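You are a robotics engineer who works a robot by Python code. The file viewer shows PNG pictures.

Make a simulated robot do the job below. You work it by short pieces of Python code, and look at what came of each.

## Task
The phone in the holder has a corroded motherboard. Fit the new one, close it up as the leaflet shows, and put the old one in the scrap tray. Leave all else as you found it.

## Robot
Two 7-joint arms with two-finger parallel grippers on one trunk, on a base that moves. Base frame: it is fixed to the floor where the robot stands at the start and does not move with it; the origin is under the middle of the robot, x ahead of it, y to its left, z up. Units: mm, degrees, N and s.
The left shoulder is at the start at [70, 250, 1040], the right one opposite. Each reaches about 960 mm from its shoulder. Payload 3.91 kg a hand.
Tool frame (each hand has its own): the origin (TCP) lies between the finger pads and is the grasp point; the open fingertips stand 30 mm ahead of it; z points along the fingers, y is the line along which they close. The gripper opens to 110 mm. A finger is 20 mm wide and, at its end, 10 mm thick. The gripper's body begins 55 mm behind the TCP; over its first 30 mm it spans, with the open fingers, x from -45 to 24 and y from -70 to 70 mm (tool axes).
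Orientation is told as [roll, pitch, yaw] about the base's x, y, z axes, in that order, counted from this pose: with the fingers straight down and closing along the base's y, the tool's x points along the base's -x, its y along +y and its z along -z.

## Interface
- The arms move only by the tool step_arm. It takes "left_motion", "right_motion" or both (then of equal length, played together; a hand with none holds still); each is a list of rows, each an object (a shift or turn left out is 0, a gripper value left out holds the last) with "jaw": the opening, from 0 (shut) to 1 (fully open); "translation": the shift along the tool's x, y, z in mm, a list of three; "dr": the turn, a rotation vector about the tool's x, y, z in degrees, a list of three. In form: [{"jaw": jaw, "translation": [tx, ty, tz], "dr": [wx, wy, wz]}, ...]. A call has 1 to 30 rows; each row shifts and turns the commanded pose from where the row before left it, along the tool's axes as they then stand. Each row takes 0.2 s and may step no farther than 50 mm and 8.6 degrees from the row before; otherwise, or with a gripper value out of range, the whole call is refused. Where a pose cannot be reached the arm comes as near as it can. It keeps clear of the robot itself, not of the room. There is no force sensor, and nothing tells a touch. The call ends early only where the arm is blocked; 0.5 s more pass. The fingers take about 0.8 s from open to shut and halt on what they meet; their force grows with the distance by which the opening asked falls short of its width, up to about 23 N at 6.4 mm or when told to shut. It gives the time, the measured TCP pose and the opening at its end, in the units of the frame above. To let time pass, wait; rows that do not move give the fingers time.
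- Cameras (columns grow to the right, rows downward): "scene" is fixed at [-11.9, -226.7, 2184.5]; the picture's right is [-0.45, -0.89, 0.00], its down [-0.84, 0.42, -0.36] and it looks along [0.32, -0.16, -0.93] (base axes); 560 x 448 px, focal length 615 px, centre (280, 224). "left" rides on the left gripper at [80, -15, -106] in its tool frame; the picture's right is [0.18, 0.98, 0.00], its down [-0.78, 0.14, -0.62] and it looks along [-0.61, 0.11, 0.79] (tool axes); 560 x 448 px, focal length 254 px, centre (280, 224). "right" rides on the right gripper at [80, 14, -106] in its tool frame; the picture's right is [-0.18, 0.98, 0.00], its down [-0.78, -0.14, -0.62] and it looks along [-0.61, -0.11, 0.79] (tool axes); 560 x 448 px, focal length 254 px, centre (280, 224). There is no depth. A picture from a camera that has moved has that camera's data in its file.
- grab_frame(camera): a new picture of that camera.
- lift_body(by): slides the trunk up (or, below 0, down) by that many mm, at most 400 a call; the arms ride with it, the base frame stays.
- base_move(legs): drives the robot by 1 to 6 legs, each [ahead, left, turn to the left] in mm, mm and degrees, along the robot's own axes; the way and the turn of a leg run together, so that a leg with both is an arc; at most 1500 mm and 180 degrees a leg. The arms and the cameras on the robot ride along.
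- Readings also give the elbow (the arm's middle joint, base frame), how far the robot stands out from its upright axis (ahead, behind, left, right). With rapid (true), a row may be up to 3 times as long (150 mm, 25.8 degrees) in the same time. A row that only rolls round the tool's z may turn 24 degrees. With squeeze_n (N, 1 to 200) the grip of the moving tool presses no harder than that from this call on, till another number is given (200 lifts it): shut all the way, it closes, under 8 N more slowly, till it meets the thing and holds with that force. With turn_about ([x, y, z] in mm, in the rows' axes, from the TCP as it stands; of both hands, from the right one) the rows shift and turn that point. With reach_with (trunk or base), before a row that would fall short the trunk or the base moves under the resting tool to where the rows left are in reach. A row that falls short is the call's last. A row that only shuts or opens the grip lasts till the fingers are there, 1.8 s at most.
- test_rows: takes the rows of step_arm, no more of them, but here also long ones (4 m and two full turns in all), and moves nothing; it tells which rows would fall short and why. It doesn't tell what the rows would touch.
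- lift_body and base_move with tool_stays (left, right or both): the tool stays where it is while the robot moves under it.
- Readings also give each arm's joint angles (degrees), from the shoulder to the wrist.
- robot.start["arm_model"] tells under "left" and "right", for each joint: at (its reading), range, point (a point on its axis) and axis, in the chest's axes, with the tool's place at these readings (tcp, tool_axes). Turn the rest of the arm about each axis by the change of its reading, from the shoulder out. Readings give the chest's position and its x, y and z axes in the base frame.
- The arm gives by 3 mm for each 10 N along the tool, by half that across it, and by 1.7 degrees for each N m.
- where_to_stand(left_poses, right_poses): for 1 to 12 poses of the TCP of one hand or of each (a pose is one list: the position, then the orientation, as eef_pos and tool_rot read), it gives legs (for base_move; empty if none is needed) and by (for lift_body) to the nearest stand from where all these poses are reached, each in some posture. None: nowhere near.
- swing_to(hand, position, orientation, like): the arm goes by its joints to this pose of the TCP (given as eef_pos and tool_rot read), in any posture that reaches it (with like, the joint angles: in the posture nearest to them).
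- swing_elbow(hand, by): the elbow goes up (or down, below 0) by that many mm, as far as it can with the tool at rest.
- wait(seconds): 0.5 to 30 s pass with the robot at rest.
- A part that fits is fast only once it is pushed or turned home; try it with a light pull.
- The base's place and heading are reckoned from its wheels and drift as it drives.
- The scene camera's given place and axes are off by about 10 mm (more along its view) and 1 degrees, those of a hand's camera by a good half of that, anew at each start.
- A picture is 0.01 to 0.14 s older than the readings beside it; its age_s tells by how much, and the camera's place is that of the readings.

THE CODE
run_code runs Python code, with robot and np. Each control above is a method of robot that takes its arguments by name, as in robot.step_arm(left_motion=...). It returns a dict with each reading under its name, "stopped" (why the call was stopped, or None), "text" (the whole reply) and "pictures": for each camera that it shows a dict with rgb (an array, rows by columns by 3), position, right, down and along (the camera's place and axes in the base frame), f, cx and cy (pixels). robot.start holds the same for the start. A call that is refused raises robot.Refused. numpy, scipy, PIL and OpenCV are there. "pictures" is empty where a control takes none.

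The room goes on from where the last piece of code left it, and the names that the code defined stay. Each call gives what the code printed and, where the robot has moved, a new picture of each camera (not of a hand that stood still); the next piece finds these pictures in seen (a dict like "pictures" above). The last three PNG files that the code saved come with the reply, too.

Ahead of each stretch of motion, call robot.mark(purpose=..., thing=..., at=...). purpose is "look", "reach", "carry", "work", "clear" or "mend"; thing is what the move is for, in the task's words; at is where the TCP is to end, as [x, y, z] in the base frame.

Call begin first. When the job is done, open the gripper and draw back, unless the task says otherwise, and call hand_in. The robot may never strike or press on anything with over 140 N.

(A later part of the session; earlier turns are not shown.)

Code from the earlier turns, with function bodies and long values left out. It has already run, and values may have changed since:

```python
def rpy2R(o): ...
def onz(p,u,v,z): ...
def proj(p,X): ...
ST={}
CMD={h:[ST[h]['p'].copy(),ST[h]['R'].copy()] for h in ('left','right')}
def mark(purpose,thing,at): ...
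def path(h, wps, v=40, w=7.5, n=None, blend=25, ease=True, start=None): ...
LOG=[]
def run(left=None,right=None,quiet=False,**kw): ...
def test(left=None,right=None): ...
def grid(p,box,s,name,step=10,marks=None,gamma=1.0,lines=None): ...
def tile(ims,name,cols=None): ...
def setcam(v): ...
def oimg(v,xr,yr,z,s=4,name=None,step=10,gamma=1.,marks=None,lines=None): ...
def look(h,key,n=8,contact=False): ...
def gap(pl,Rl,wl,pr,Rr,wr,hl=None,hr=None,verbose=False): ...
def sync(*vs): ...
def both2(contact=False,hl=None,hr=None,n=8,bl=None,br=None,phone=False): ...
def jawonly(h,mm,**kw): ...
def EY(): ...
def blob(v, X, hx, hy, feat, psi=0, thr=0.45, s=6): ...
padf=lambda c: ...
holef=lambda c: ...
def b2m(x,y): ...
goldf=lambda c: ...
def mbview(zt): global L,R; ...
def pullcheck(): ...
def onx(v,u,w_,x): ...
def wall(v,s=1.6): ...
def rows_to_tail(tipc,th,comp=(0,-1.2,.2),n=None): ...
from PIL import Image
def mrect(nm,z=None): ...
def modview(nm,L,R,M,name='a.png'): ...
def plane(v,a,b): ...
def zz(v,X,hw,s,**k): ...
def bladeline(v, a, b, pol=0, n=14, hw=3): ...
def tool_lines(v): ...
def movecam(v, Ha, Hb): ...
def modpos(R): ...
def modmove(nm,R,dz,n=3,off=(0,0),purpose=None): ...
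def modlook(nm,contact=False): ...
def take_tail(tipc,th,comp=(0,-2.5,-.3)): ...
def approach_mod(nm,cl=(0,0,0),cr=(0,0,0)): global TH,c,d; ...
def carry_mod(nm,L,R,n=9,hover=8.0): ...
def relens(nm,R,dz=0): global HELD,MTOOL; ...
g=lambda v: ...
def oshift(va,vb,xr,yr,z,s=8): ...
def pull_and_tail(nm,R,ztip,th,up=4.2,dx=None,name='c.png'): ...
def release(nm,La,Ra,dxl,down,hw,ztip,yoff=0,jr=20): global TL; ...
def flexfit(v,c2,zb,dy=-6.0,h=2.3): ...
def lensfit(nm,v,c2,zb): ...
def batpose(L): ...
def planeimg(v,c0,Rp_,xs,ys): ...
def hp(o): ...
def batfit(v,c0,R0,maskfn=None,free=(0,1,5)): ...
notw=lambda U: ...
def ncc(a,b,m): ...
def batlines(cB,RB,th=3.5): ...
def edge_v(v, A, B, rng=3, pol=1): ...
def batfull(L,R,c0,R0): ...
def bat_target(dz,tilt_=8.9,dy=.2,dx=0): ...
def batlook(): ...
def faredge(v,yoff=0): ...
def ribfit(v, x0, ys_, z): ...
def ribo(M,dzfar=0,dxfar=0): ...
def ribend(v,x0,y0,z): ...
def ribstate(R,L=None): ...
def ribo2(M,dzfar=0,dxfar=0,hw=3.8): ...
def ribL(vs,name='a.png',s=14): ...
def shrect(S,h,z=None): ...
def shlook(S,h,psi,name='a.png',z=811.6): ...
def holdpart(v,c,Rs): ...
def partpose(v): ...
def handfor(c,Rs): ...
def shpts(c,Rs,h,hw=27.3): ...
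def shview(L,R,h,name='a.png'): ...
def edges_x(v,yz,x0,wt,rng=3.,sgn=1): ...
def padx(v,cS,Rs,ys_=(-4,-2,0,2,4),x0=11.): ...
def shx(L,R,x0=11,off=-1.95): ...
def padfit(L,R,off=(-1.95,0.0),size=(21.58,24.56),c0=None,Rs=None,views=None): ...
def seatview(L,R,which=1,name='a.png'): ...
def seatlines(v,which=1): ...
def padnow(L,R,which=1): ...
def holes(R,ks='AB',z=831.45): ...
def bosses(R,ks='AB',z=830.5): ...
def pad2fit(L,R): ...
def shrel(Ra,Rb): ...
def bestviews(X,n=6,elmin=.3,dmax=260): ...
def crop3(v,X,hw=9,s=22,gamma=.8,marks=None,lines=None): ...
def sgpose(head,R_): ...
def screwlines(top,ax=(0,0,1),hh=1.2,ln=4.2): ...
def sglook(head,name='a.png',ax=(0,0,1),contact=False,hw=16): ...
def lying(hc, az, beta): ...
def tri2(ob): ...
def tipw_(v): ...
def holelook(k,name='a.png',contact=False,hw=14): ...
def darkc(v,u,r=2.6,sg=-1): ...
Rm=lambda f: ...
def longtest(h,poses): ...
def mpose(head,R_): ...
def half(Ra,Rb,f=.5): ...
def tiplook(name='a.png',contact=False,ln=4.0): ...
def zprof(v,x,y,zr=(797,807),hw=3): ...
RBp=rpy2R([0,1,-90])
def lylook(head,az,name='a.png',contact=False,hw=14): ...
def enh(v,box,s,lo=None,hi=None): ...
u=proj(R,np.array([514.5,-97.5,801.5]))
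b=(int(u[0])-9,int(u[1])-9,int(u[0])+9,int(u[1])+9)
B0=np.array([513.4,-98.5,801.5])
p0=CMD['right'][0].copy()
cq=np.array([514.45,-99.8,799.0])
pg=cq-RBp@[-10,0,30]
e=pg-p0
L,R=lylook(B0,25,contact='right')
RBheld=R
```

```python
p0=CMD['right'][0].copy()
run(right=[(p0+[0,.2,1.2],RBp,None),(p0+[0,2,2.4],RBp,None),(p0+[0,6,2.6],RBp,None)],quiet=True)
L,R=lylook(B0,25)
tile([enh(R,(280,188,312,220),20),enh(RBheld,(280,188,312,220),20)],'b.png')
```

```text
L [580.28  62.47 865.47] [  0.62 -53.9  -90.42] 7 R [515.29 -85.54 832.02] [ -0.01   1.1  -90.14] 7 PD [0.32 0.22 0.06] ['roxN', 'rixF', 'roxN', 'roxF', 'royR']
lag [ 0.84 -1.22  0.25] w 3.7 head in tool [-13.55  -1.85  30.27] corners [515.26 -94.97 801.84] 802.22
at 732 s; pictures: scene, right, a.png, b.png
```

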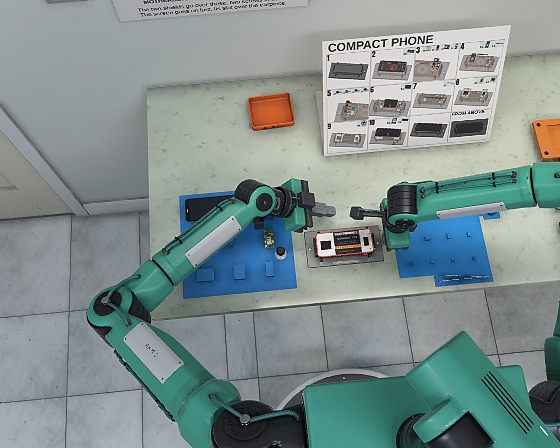

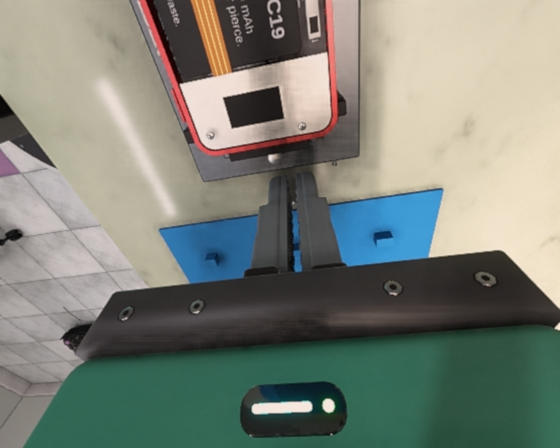

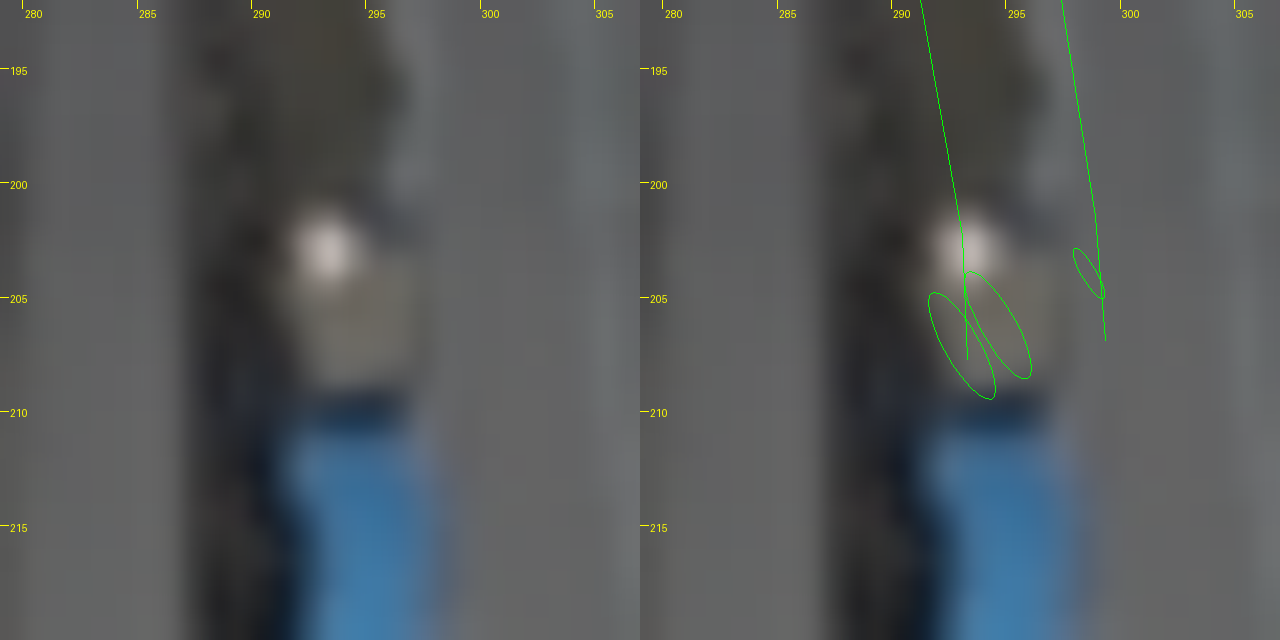

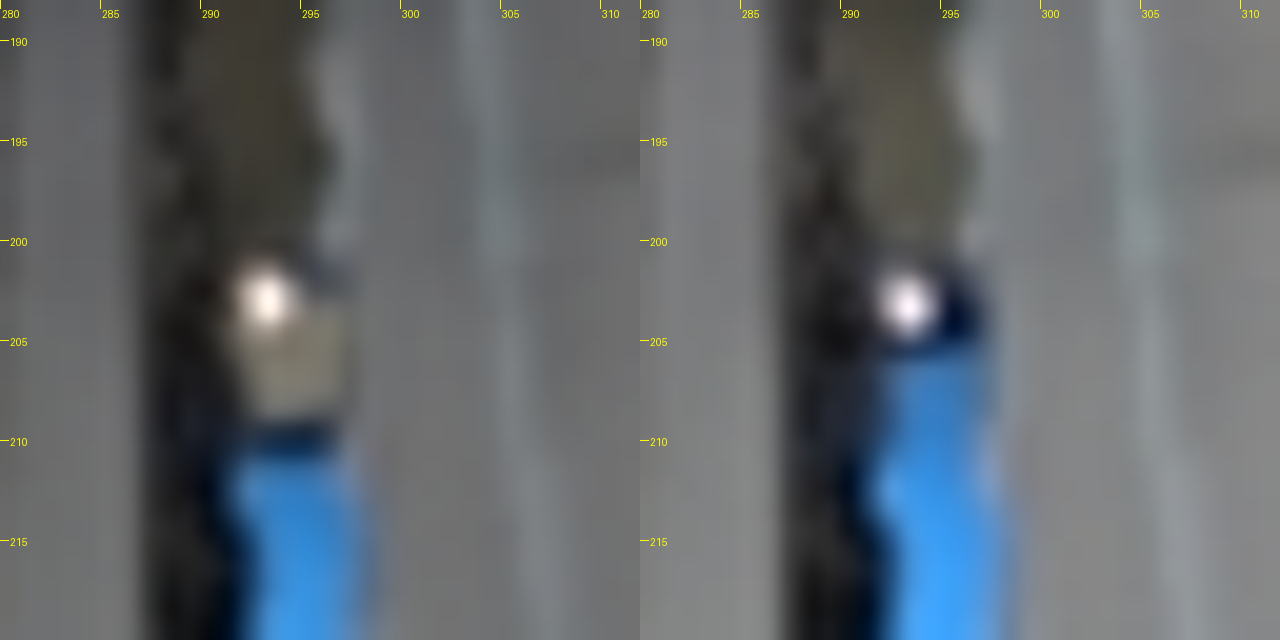

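```python
RBheld=R;sync(R);p0=CMD['right'][0].copy()
cq=np.array([582,-82,799.3]);pg=cq-RBp@[-10,0,30]
rows=path('right',[(p0+[3,0,5],RBp),(pg+[-16,-10,8],RBp),(pg+[0,0,6],RBp),(pg+[0,0,2],RBp)],v=16,blend=4)+[(pg+[0,0,.8],RBp,None),(pg,RBp,None)]
print(len(rows),[round(gap(*CMD['left'],0,b[0],b[1],4)) for b in rows],[(b[0]+b[1]@[-10,0,30]).round().tolist() for b in rows])
mark('mend','screw B, set it down on the open bench',pg)
run(right=rows,quiet=True)
L,R=both2(contact='right');print(ST['right']['w'],R['H'][0]+R['H'][1]@[-10,0,30],R['H'][0]-CMD['right'][0])
tile([enh(R,(280,188,312,220),20),enh(RBheld,(280,188,312,220),20)],'b.png')
```

```text
8 [66, 65, 64, 62, 55, 53, 53, 53] [[520.0, -95.0, 807.0], [535.0, -94.0, 807.0], [551.0, -93.0, 807.0], [566.0, -91.0, 807.0], [579.0, -84.0, 806.0], [582.0, -82.0, 801.0], [582.0, -82.0, 800.0], [582.0, -82.0, 799.0]]
L [580.39  62.   865.02] [  0.17 -53.89 -90.05] 5 R [581.37 -71.52 830.28] [  0.18   0.99 -90.14] 4 PD [0.36 0.17 0.2 ] ['roxN', 'roxN', 'royR', 'rixF']
3.7 [581.44 -80.99 800.11] [-0.63  1.01  0.81]
at 734 s; pictures: scene, right, b.png
```

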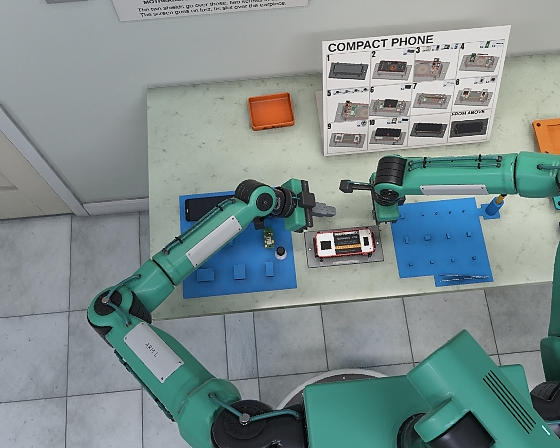

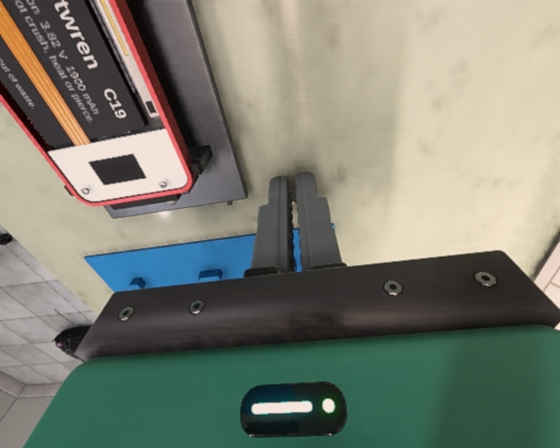

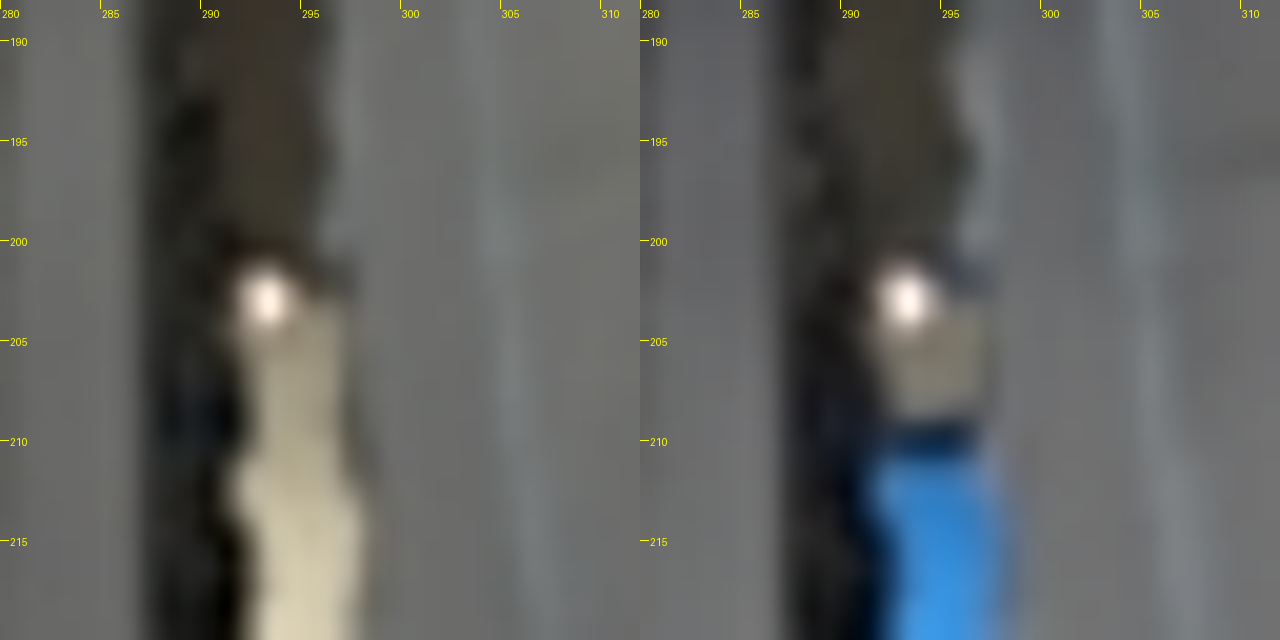

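```python
import inspect
L,R=both2(contact=True)
H=R['H'];print(H[0],CMD['right'][0])
c0=H[0]+H[1]@[-9,0,30]
tile([crop3(R,c0,16,20),crop3(L,c0,16,20)],'a.png')
Image.fromarray(R['rgb']).resize((1120,896)).save('b.png')
Image.fromarray(L['rgb']).resize((1120,896)).save('c.png')
```

```text
L [580.4   62.   865.02] [  0.17 -53.89 -90.05] 5 R [581.37 -71.51 830.07] [  0.11   1.02 -90.1 ] 4 PD [0.37 0.17 0.21] ['roxN', 'roxN', 'royR', 'rixF']
[581.37 -71.51 830.07] [582.   -72.53 829.47]
at 734 s; pictures: a.png, b.png, c.png
```

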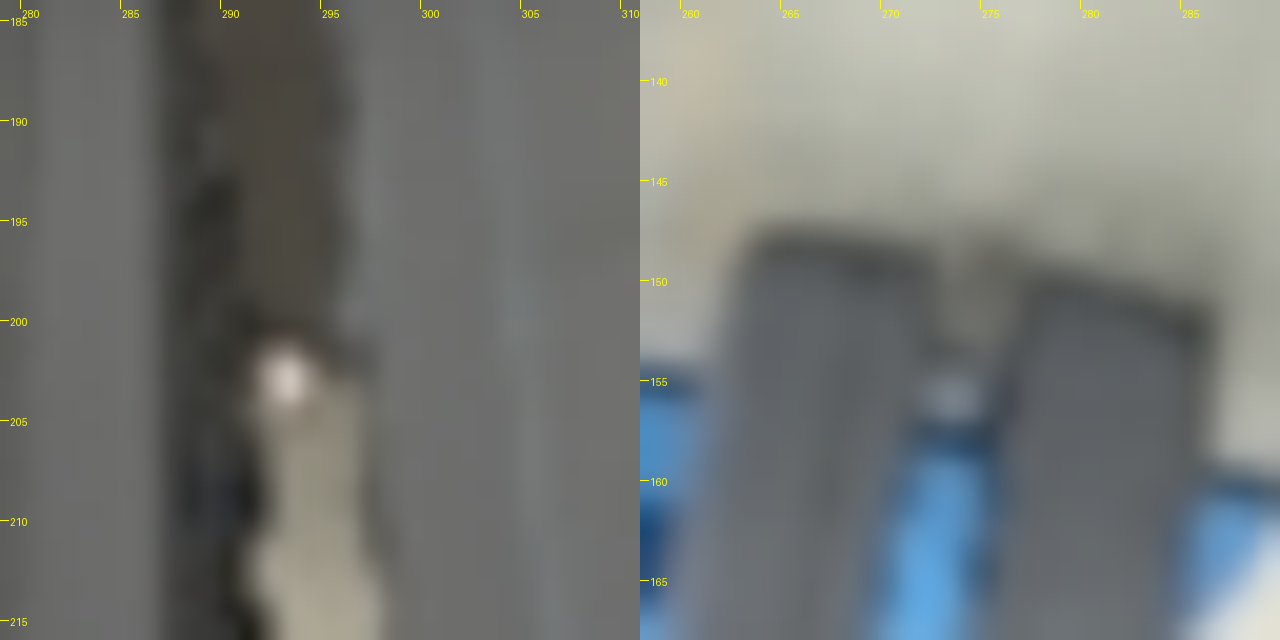

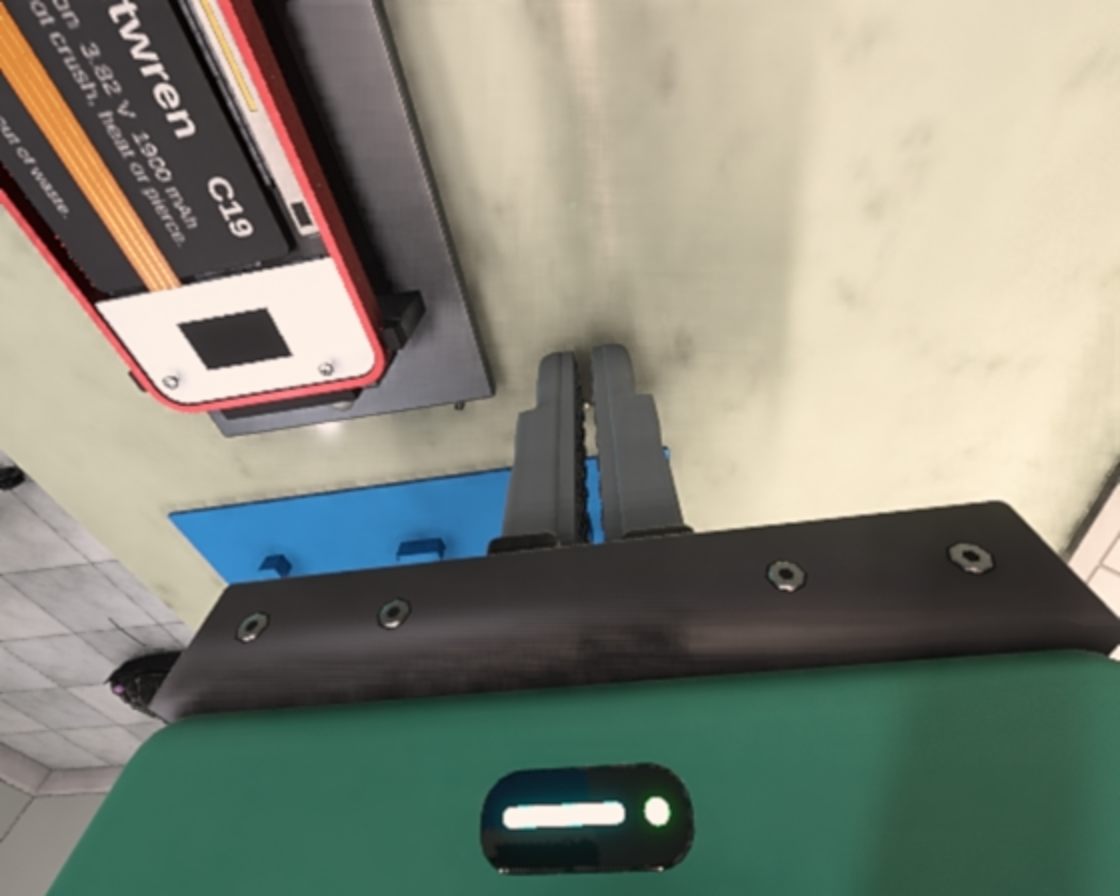

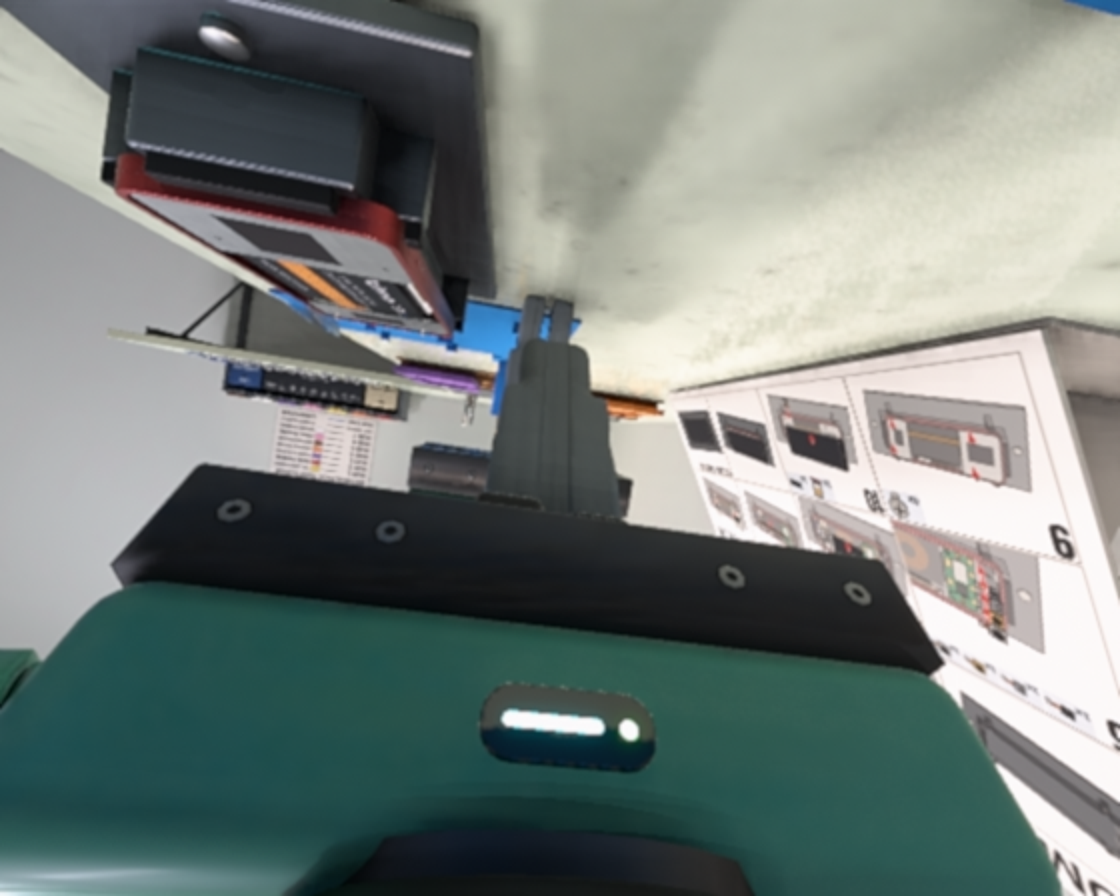

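```python
mark('mend','screw B',CMD['right'][0]+[0,0,5])
jawonly('right',9)
p_=CMD['right'][0].copy()
run(right=[(p_+[0,0,2.5],CMD['right'][1],18),(p_+[0,0,5],CMD['right'][1],30)])
L,R=both2()
c0=np.array([581.4,-80.0,801.7])
tile([crop3(R,c0,16,20),crop3(L,c0,16,20)],'a.png')
oimg(R,(570,592),(-91,-69),801.6,s=30,name='b.png',step=5)
```

```text
right jaw 9 w 9.1 dt 0.5
right p [580.36 -71.25 835.5 ] rpy [ -0.1   0.9 -90.1] w 30.1 err [-1.64  1.28  1.03] [-0.1  0.1 -0.1] q [  94.   21. -120.   94.   92.  -60.  161.] e [ 452. -374. 1208.]
chest [   7.35    5.95 1188.  ] t 735.4
L [580.16  61.92 865.04] [  0.24 -53.89 -90.04] 5 R [581.08 -71.54 834.49] [  0.02   0.97 -90.13] 4 PD [0.43 0.21 0.16] ['roxN', 'rixF', 'roxN', 'royR', 'rixF']
at 736 s; pictures: scene, right, a.png, b.png
```

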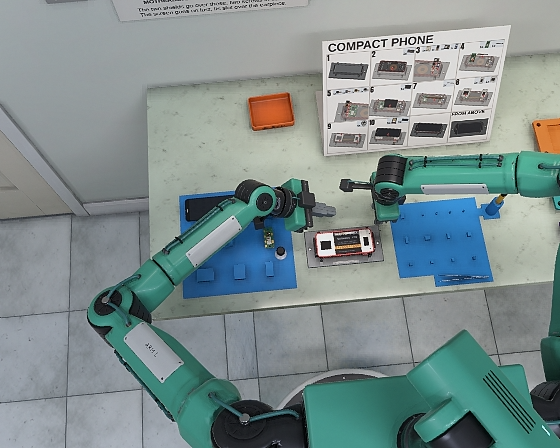

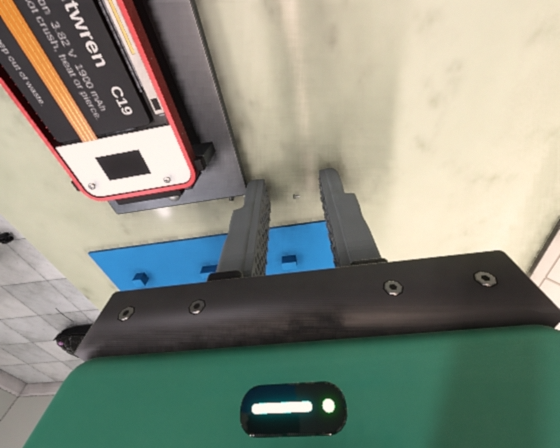

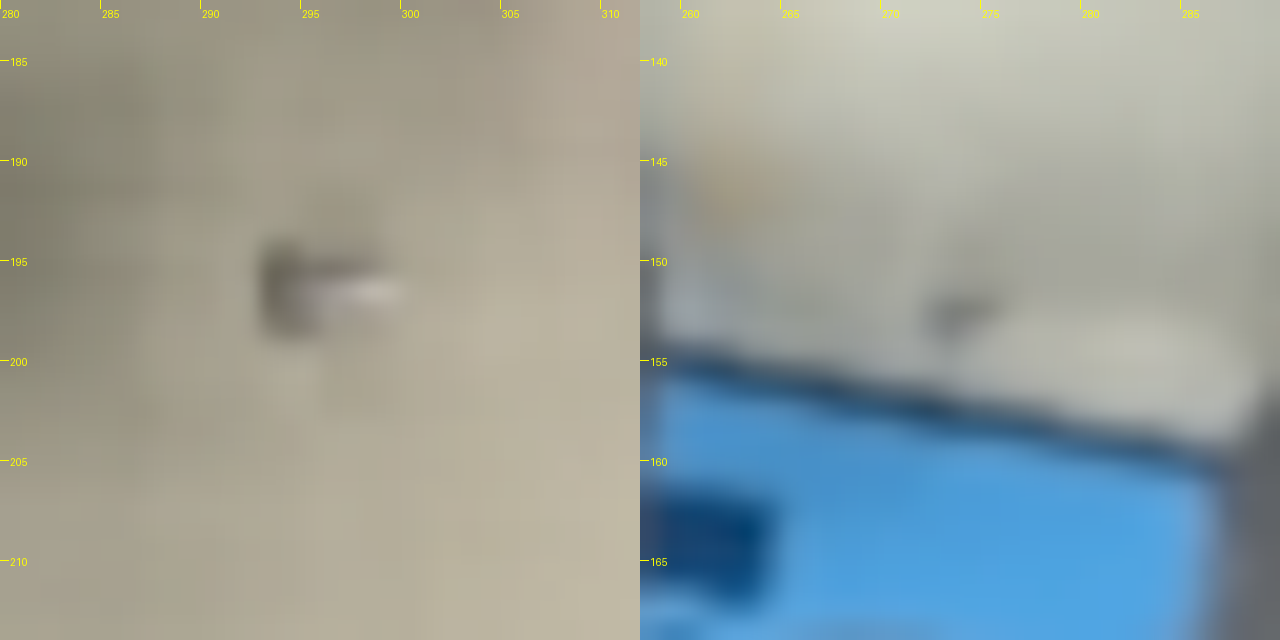

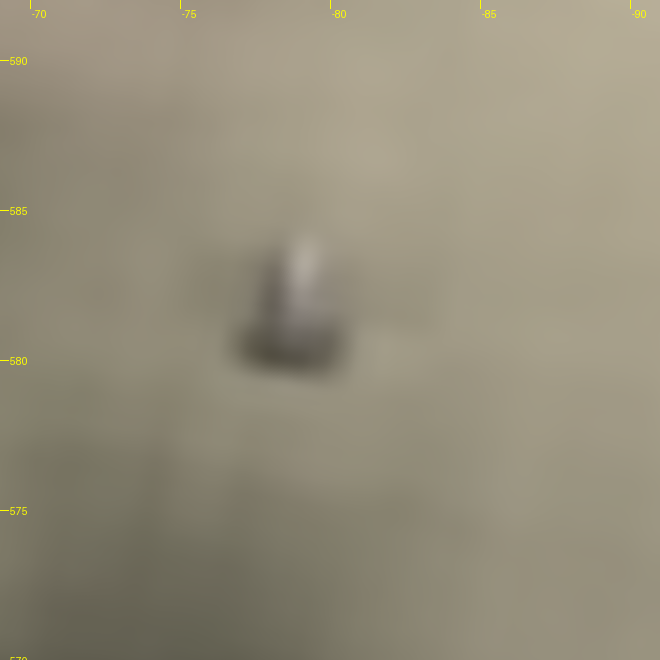

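```python
print(tri2([(R,(294.4,196.6)),(L,(273.2,153.4))]), onz(R,294.4,196.6,801.6) if False else '')
hB=np.array([580.4,-78.7,801.6]);azB=-4
RB1=rpy2R([0,1,azB]) if True else None
print(RB1.round(2))
pB1=mpose(hB,RB1);print(pB1,(pB1+RB1@[-10,0,30]),(pB1+RB1@[10,0,30]))
rows=path('right',[((CMD['right'][0]+pB1+[0,0,5])/2+[0,0,4],half(CMD['right'][1],RB1),20),(pB1+[0,0,4],RB1,12)],v=20,w=15)
print(len(rows));test(right=rows)
```

```text
(array([580.43, -78.67, 801.62]), [[-0.1, 0.0], [0.0, 0.0]]) 
[[-1.    0.07 -0.02]
 [ 0.07  1.    0.  ]
 [ 0.02  0.   -1.  ]]
[572.72 -78.16 830.44] [582.17 -78.82 800.27] [562.22 -77.43 800.62]
7
every row is in reach
at 736 s; pictures: scene
```

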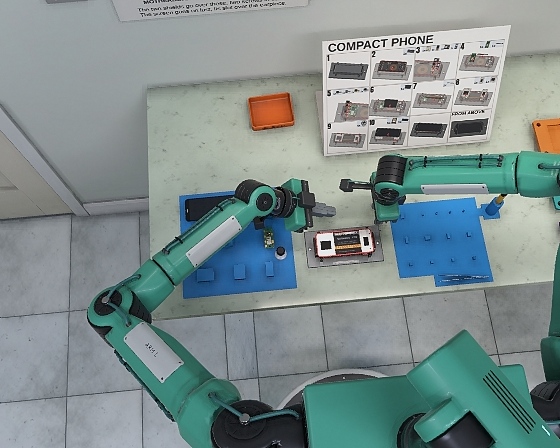

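```python
sync(R)
rows=path('right',[((CMD['right'][0]+pB1+[0,0,5])/2+[0,0,4],half(CMD['right'][1],RB1),20),(pB1+[0,0,4],RB1,12)],v=20,w=8)
mark('reach','screw B',pB1)
run(right=rows)
L,R=lylook(hB,azB,'a.png')
```

```text
right p [570.96 -77.99 834.1 ] rpy [-0.1  1.  -3.9] w 12.3 err [-1.77  0.18 -0.34] [-0.1   0.01  0.1 ] q [  94.   22. -119.   95.   92.  -62.   75.] e [ 450. -386. 1200.]
chest [   5.87    5.05 1185.  ] t 738.8
L [580.13  61.94 864.97] [  0.24 -53.9  -90.08] 6 R [572.61 -78.04 834.02] [-0.09  0.98 -4.08] 18 PD [ 0.07 -0.01  0.12] ['roxN', 'rixF', 'roxF', 'riyR']
lag [-0.11  0.12 -0.42] w 12.3 head in tool [-8.37 -0.06 32.28] corners [582.07 -78.76 803.85] 804.2
at 739 s; pictures: scene, right, a.png
```

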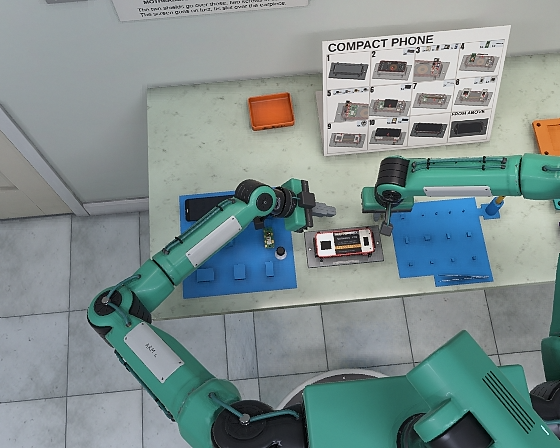

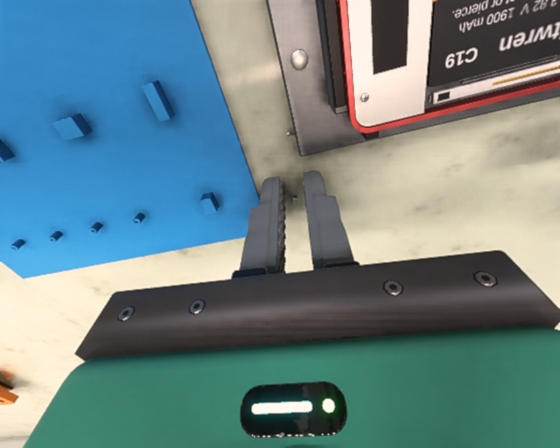

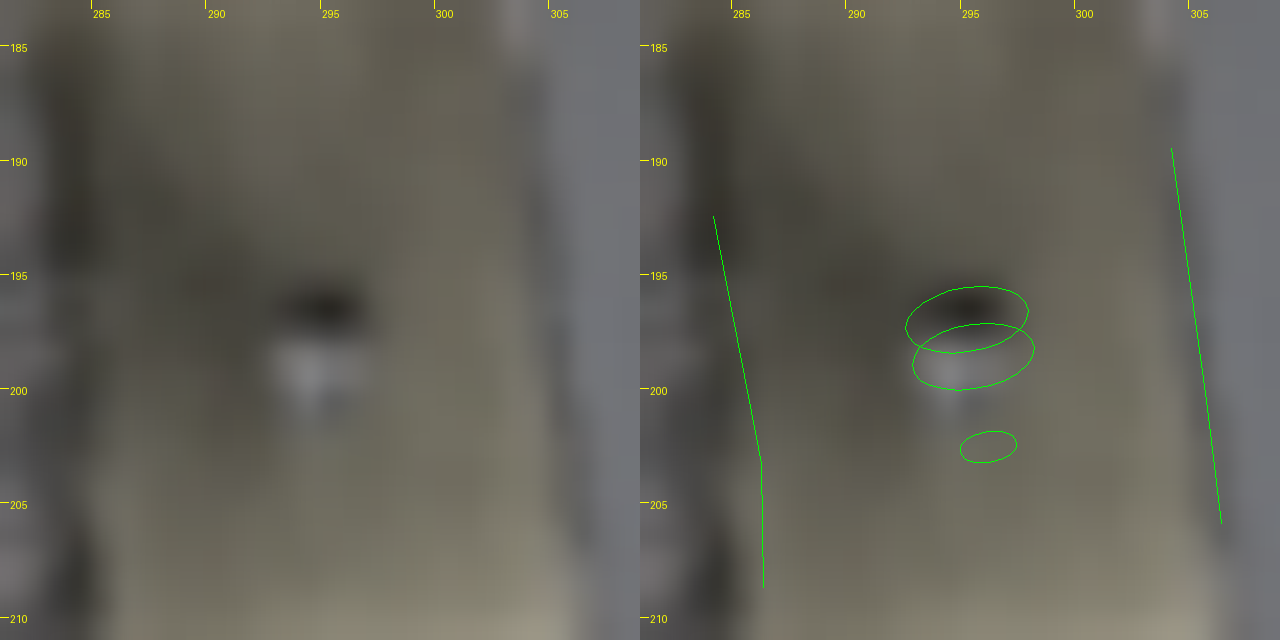

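```python
azB=-7;RB1=rpy2R([0,0.7,azB]);hB=np.array([580.35,-78.8,801.6])
SGm=np.array([-7.8,0,28.7])
p_=mpose(hB,RB1);p_[2]+=799.2-(p_+RB1@[-10,0,30])[2]
lag=R['H'][0]-CMD['right'][0]
p_[:2]-=lag[:2]
run(right=path('right',[(p_,RB1,8)],n=3))
L,R=lylook(hB,azB,'a.png')
```

```text
right p [572.43 -77.63 830.8 ] rpy [-0.2  0.7 -7.1] w 8.1 err [-0.64  0.38  1.48] [-0.2   0.02 -0.1 ] q [  93.   22. -120.   95.   92.  -62.   78.] e [ 447. -379. 1200.]
chest [   4.97    5.45 1186.5 ] t 739.6
L [580.12  62.09 865.35] [  0.3  -53.9  -90.08] 7 R [573.33 -78.05 829.73] [-0.19  0.71 -6.98] 17 PD [ 0.15 -0.    0.12] ['roxN', 'rixF', 'roxF', 'riyR']
lag [ 0.26 -0.04  0.41] w 8.1 head in tool [-7.41  0.2  28.04] corners [582.87 -79.32 799.6 ] 799.85
at 740 s; pictures: scene, right, a.png
```

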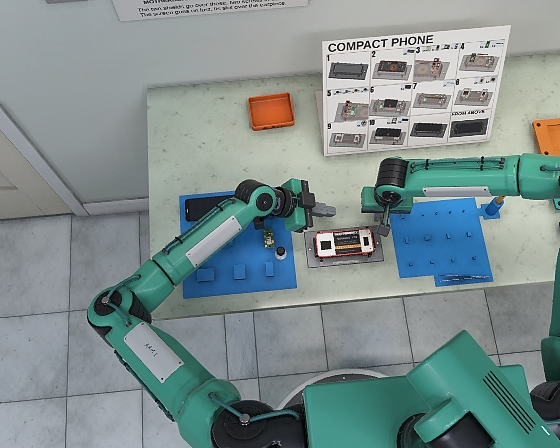

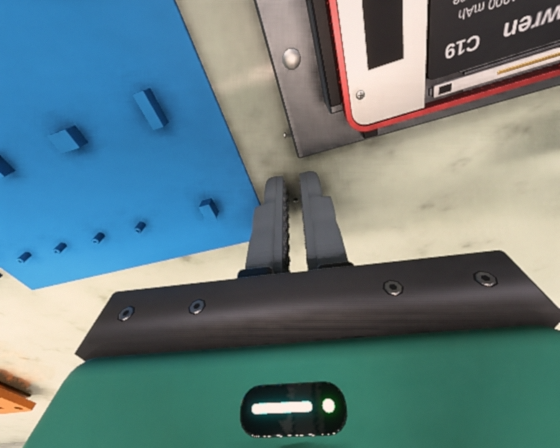

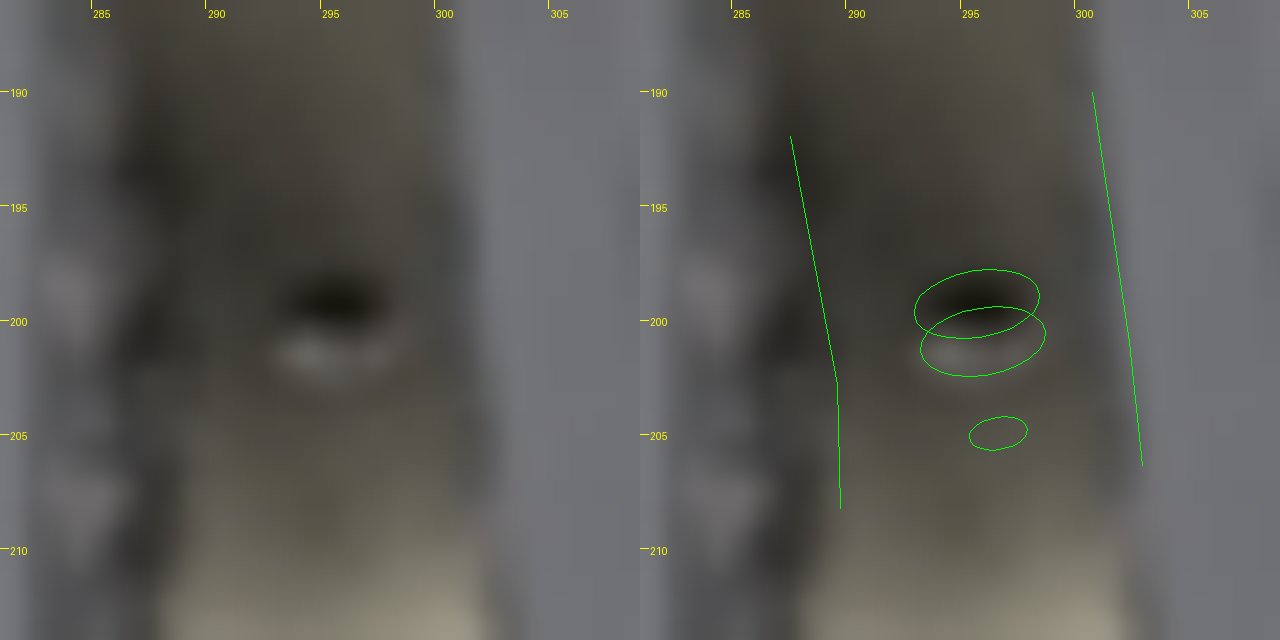

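```python
jawonly('right',2.3)
L,R=lylook(hB,azB,'a.png')
```

```text
right jaw 2.3 w 2.5 dt 1.4
L [580.16  62.18 865.17] [  0.29 -53.9  -90.09] 7 R [573.04 -77.85 829.75] [-0.2   0.68 -7.09] 17 PD [ 0.06 -0.01  0.13] ['roxN', 'rixF', 'roxF', 'riyR']
lag [-0.03  0.16  0.43] w 2.5 head in tool [-7.7   0.06 28.06] corners [582.6  -79.15 799.63] 799.87
at 741 s; pictures: scene, right, a.png
```

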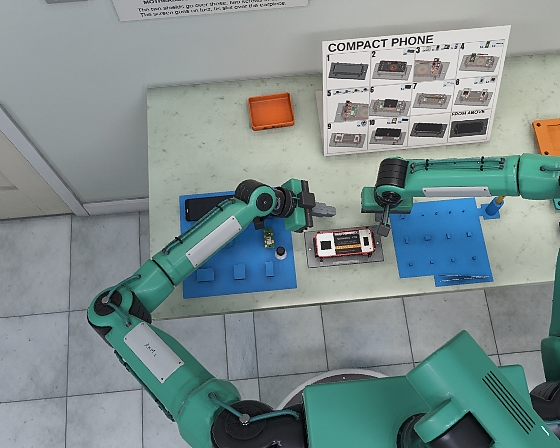

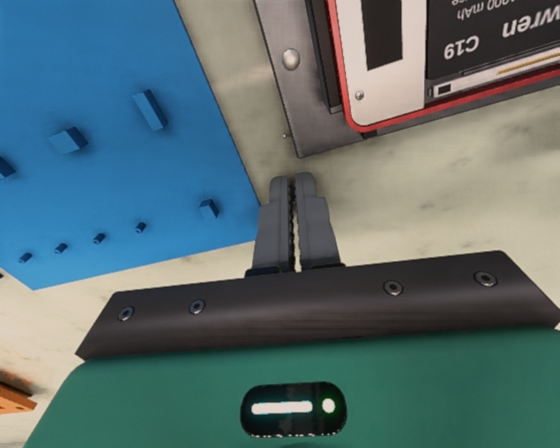

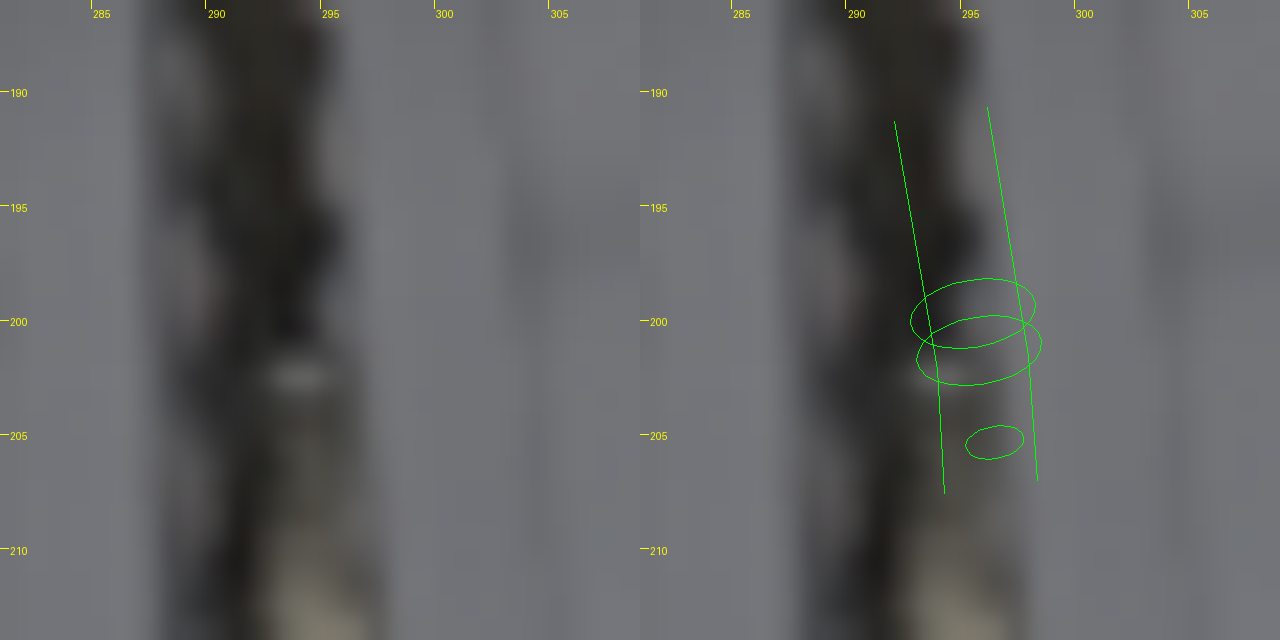

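```python
print(LOG[-1]['text'][:900])
L2=look('left','Ltmp',24);L2['H']=L['H'];setcam(L2)
u=proj(L,hB);print(u)
box=(int(u[0])-20,int(u[1])-14,int(u[0])+14,int(u[1])+8)
H=R['H']
ln=[proj(L,l) for l in lying(hB+[.5,0,0],azB,0)]
tile([enh(L2,box,24),grid(L2,box,24,None,step=5,lines=ln)],'a.png')
```

```text
time_s: 741.0
left_eef_pos: [412.5, -538.4, 865.3]
left_tool_rot: [0.4, -54.0, -111.1]
left_width: 0.0
left_joint angles: [55.3, 40.1, -72.6, 95.9, 105.1, -47.3, -55.5]
left_elbow: [343.1, -44.0, 1015.3]
right_eef_pos: [356.6, -665.0, 830.8]
right_tool_rot: [-0.2, 0.7, -28.2]
right_width: 2.5
right_joint angles: [93.4, 22.0, -119.8, 94.6, 91.6, -61.5, 78.3]
right_elbow: [131.3, -902.2, 1199.2]
right joints allow a turn about the tool's z of: [100.0, -250.0]
trunk travel left (down, up): [-625.0, 315.0]
robot x, y, heading: [-149.3, -386.6, -21.1]
stands out: [639.0, 290.0, 575.0, 465.0]
chest position: [-142.7, -383.5, 1186.4]
chest axes: [[0.9332, -0.3594, -0.0041], [0.3594, 0.9332, -0.0006], [0.004, -0.0009, 1.0]]
[273.13 153.31]
at 741 s; pictures: a.png
```

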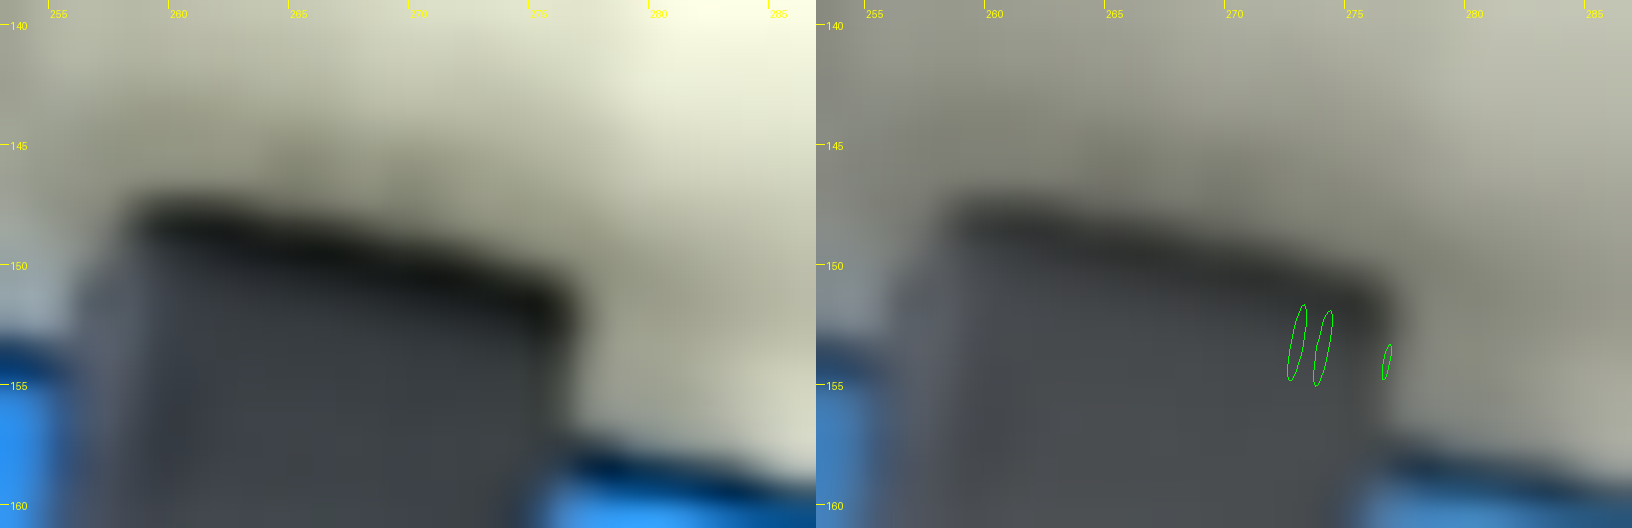

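```python
Rprev=R
mark('carry','screw B',CMD['right'][0]+[0,0,3.5])
run(right=path('right',[(CMD['right'][0]+[0,0,3.5],RB1)],n=3))
L,R=both2(n=12);print(R['H'][0]+R['H'][1]@[-10,0,30],ST['right']['w'])
bx=(284,190,304,214)
u=proj(L,hB);box=(int(u[0])-20,int(u[1])-10,int(u[0])+10,int(u[1])+10)
tile([enh(Rprev,bx,24),enh(R,bx,24),enh(L,box,24)],'a.png')
```

```text
right p [572.12 -76.57 832.4 ] rpy [-0.1  0.8 -7. ] w 2.2 err [-0.94  1.44 -0.42] [-0.09  0.11  0.  ] q [  94.   22. -120.   95.   92.  -62.   78.] e [ 448. -380. 1204.]
chest [   5.19    5.43 1186.3 ] t 741.8
L [580.22  62.02 865.14] [  0.28 -53.9  -90.08] 7 R [572.74 -77.76 831.89] [-0.17  0.74 -7.04] 17 PD [ 0.06 -0.    0.12] ['roxN', 'rixF', 'roxF', 'riyR']
[582.27 -79.03 801.76] 2.2
at 742 s; pictures: scene
```

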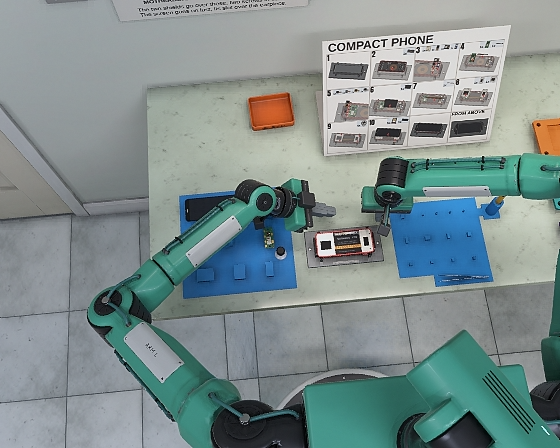

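```python
tile([enh(Rprev,bx,24),enh(R,bx,24),enh(L,box,24)],'d.png');print(proj(R,hB+[.5,0,0]))
```

```text
[295.76 199.82]
at 742 s; pictures: none, as the robot has not moved
```

```python
ims=[enh(Rprev,bx,24),enh(R,bx,24),enh(L,box,24)]
print([i.size for i in ims])
im=Image.new('RGB',(sum(i.size[0] for i in ims),max(i.size[1] for i in ims)));x=0
for i in ims: im.paste(i,(x,0));x+=i.size[0]
im.resize((im.size[0]*3//4,im.size[1]*3//4)).save('e.png')
```

```text
[(480, 576), (480, 576), (720, 480)]
at 742 s; pictures: e.png
```

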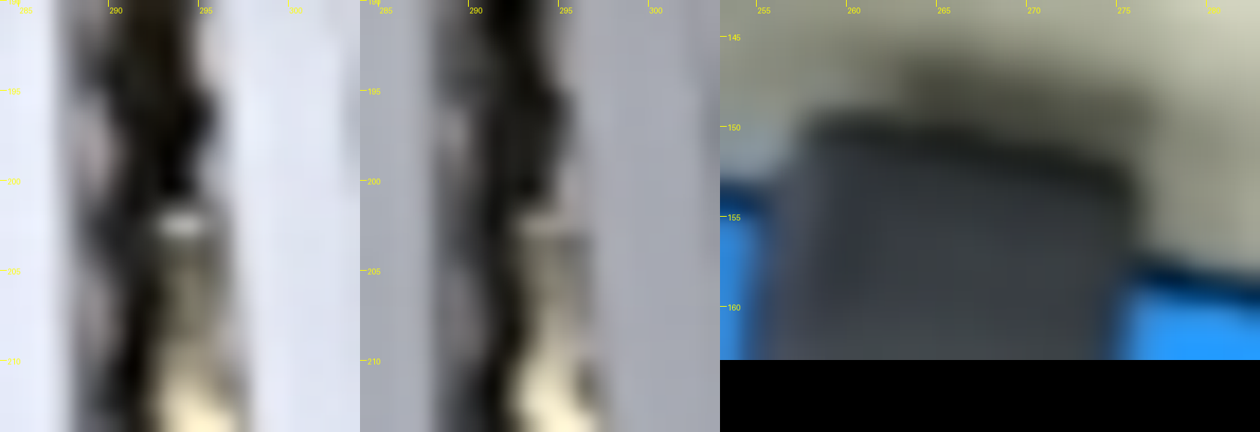

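```python
Rprev2=R
run(right=path('right',[(CMD['right'][0]+[0,0,4],RB1)],n=3))
L,R=both2(n=12);print(R['H'][0]+R['H'][1]@[-10,0,30],ST['right']['w'],proj(R,hB+[.5,0,0]))
box=(int(u[0])-20,int(u[1])-10,int(u[0])+10,int(u[1])+14)
tile([enh(Rprev2,bx,20),enh(R,bx,20),enh(L,box,20)],'f.png')
```

```text
right p [572.36 -78.3  837.6 ] rpy [-0.1  0.6 -7. ] w 2.2 err [-0.71 -0.29  0.78] [-0.11 -0.09  0.  ] q [  94.   22. -120.   95.   92.  -62.   78.] e [ 446. -379. 1204.]
chest [   5.36    5.28 1186.4 ] t 742.6
L [580.11  61.99 865.  ] [  0.26 -53.9  -90.07] 6 R [572.74 -77.84 836.43] [-0.21  0.58 -7.04] 18 PD [ 0.06 -0.    0.12] ['roxN', 'rixF', 'roxF', 'riyR']
[582.35 -79.14 806.33] 2.2 [295.7  195.85]
at 743 s; pictures: scene, right, f.png
```

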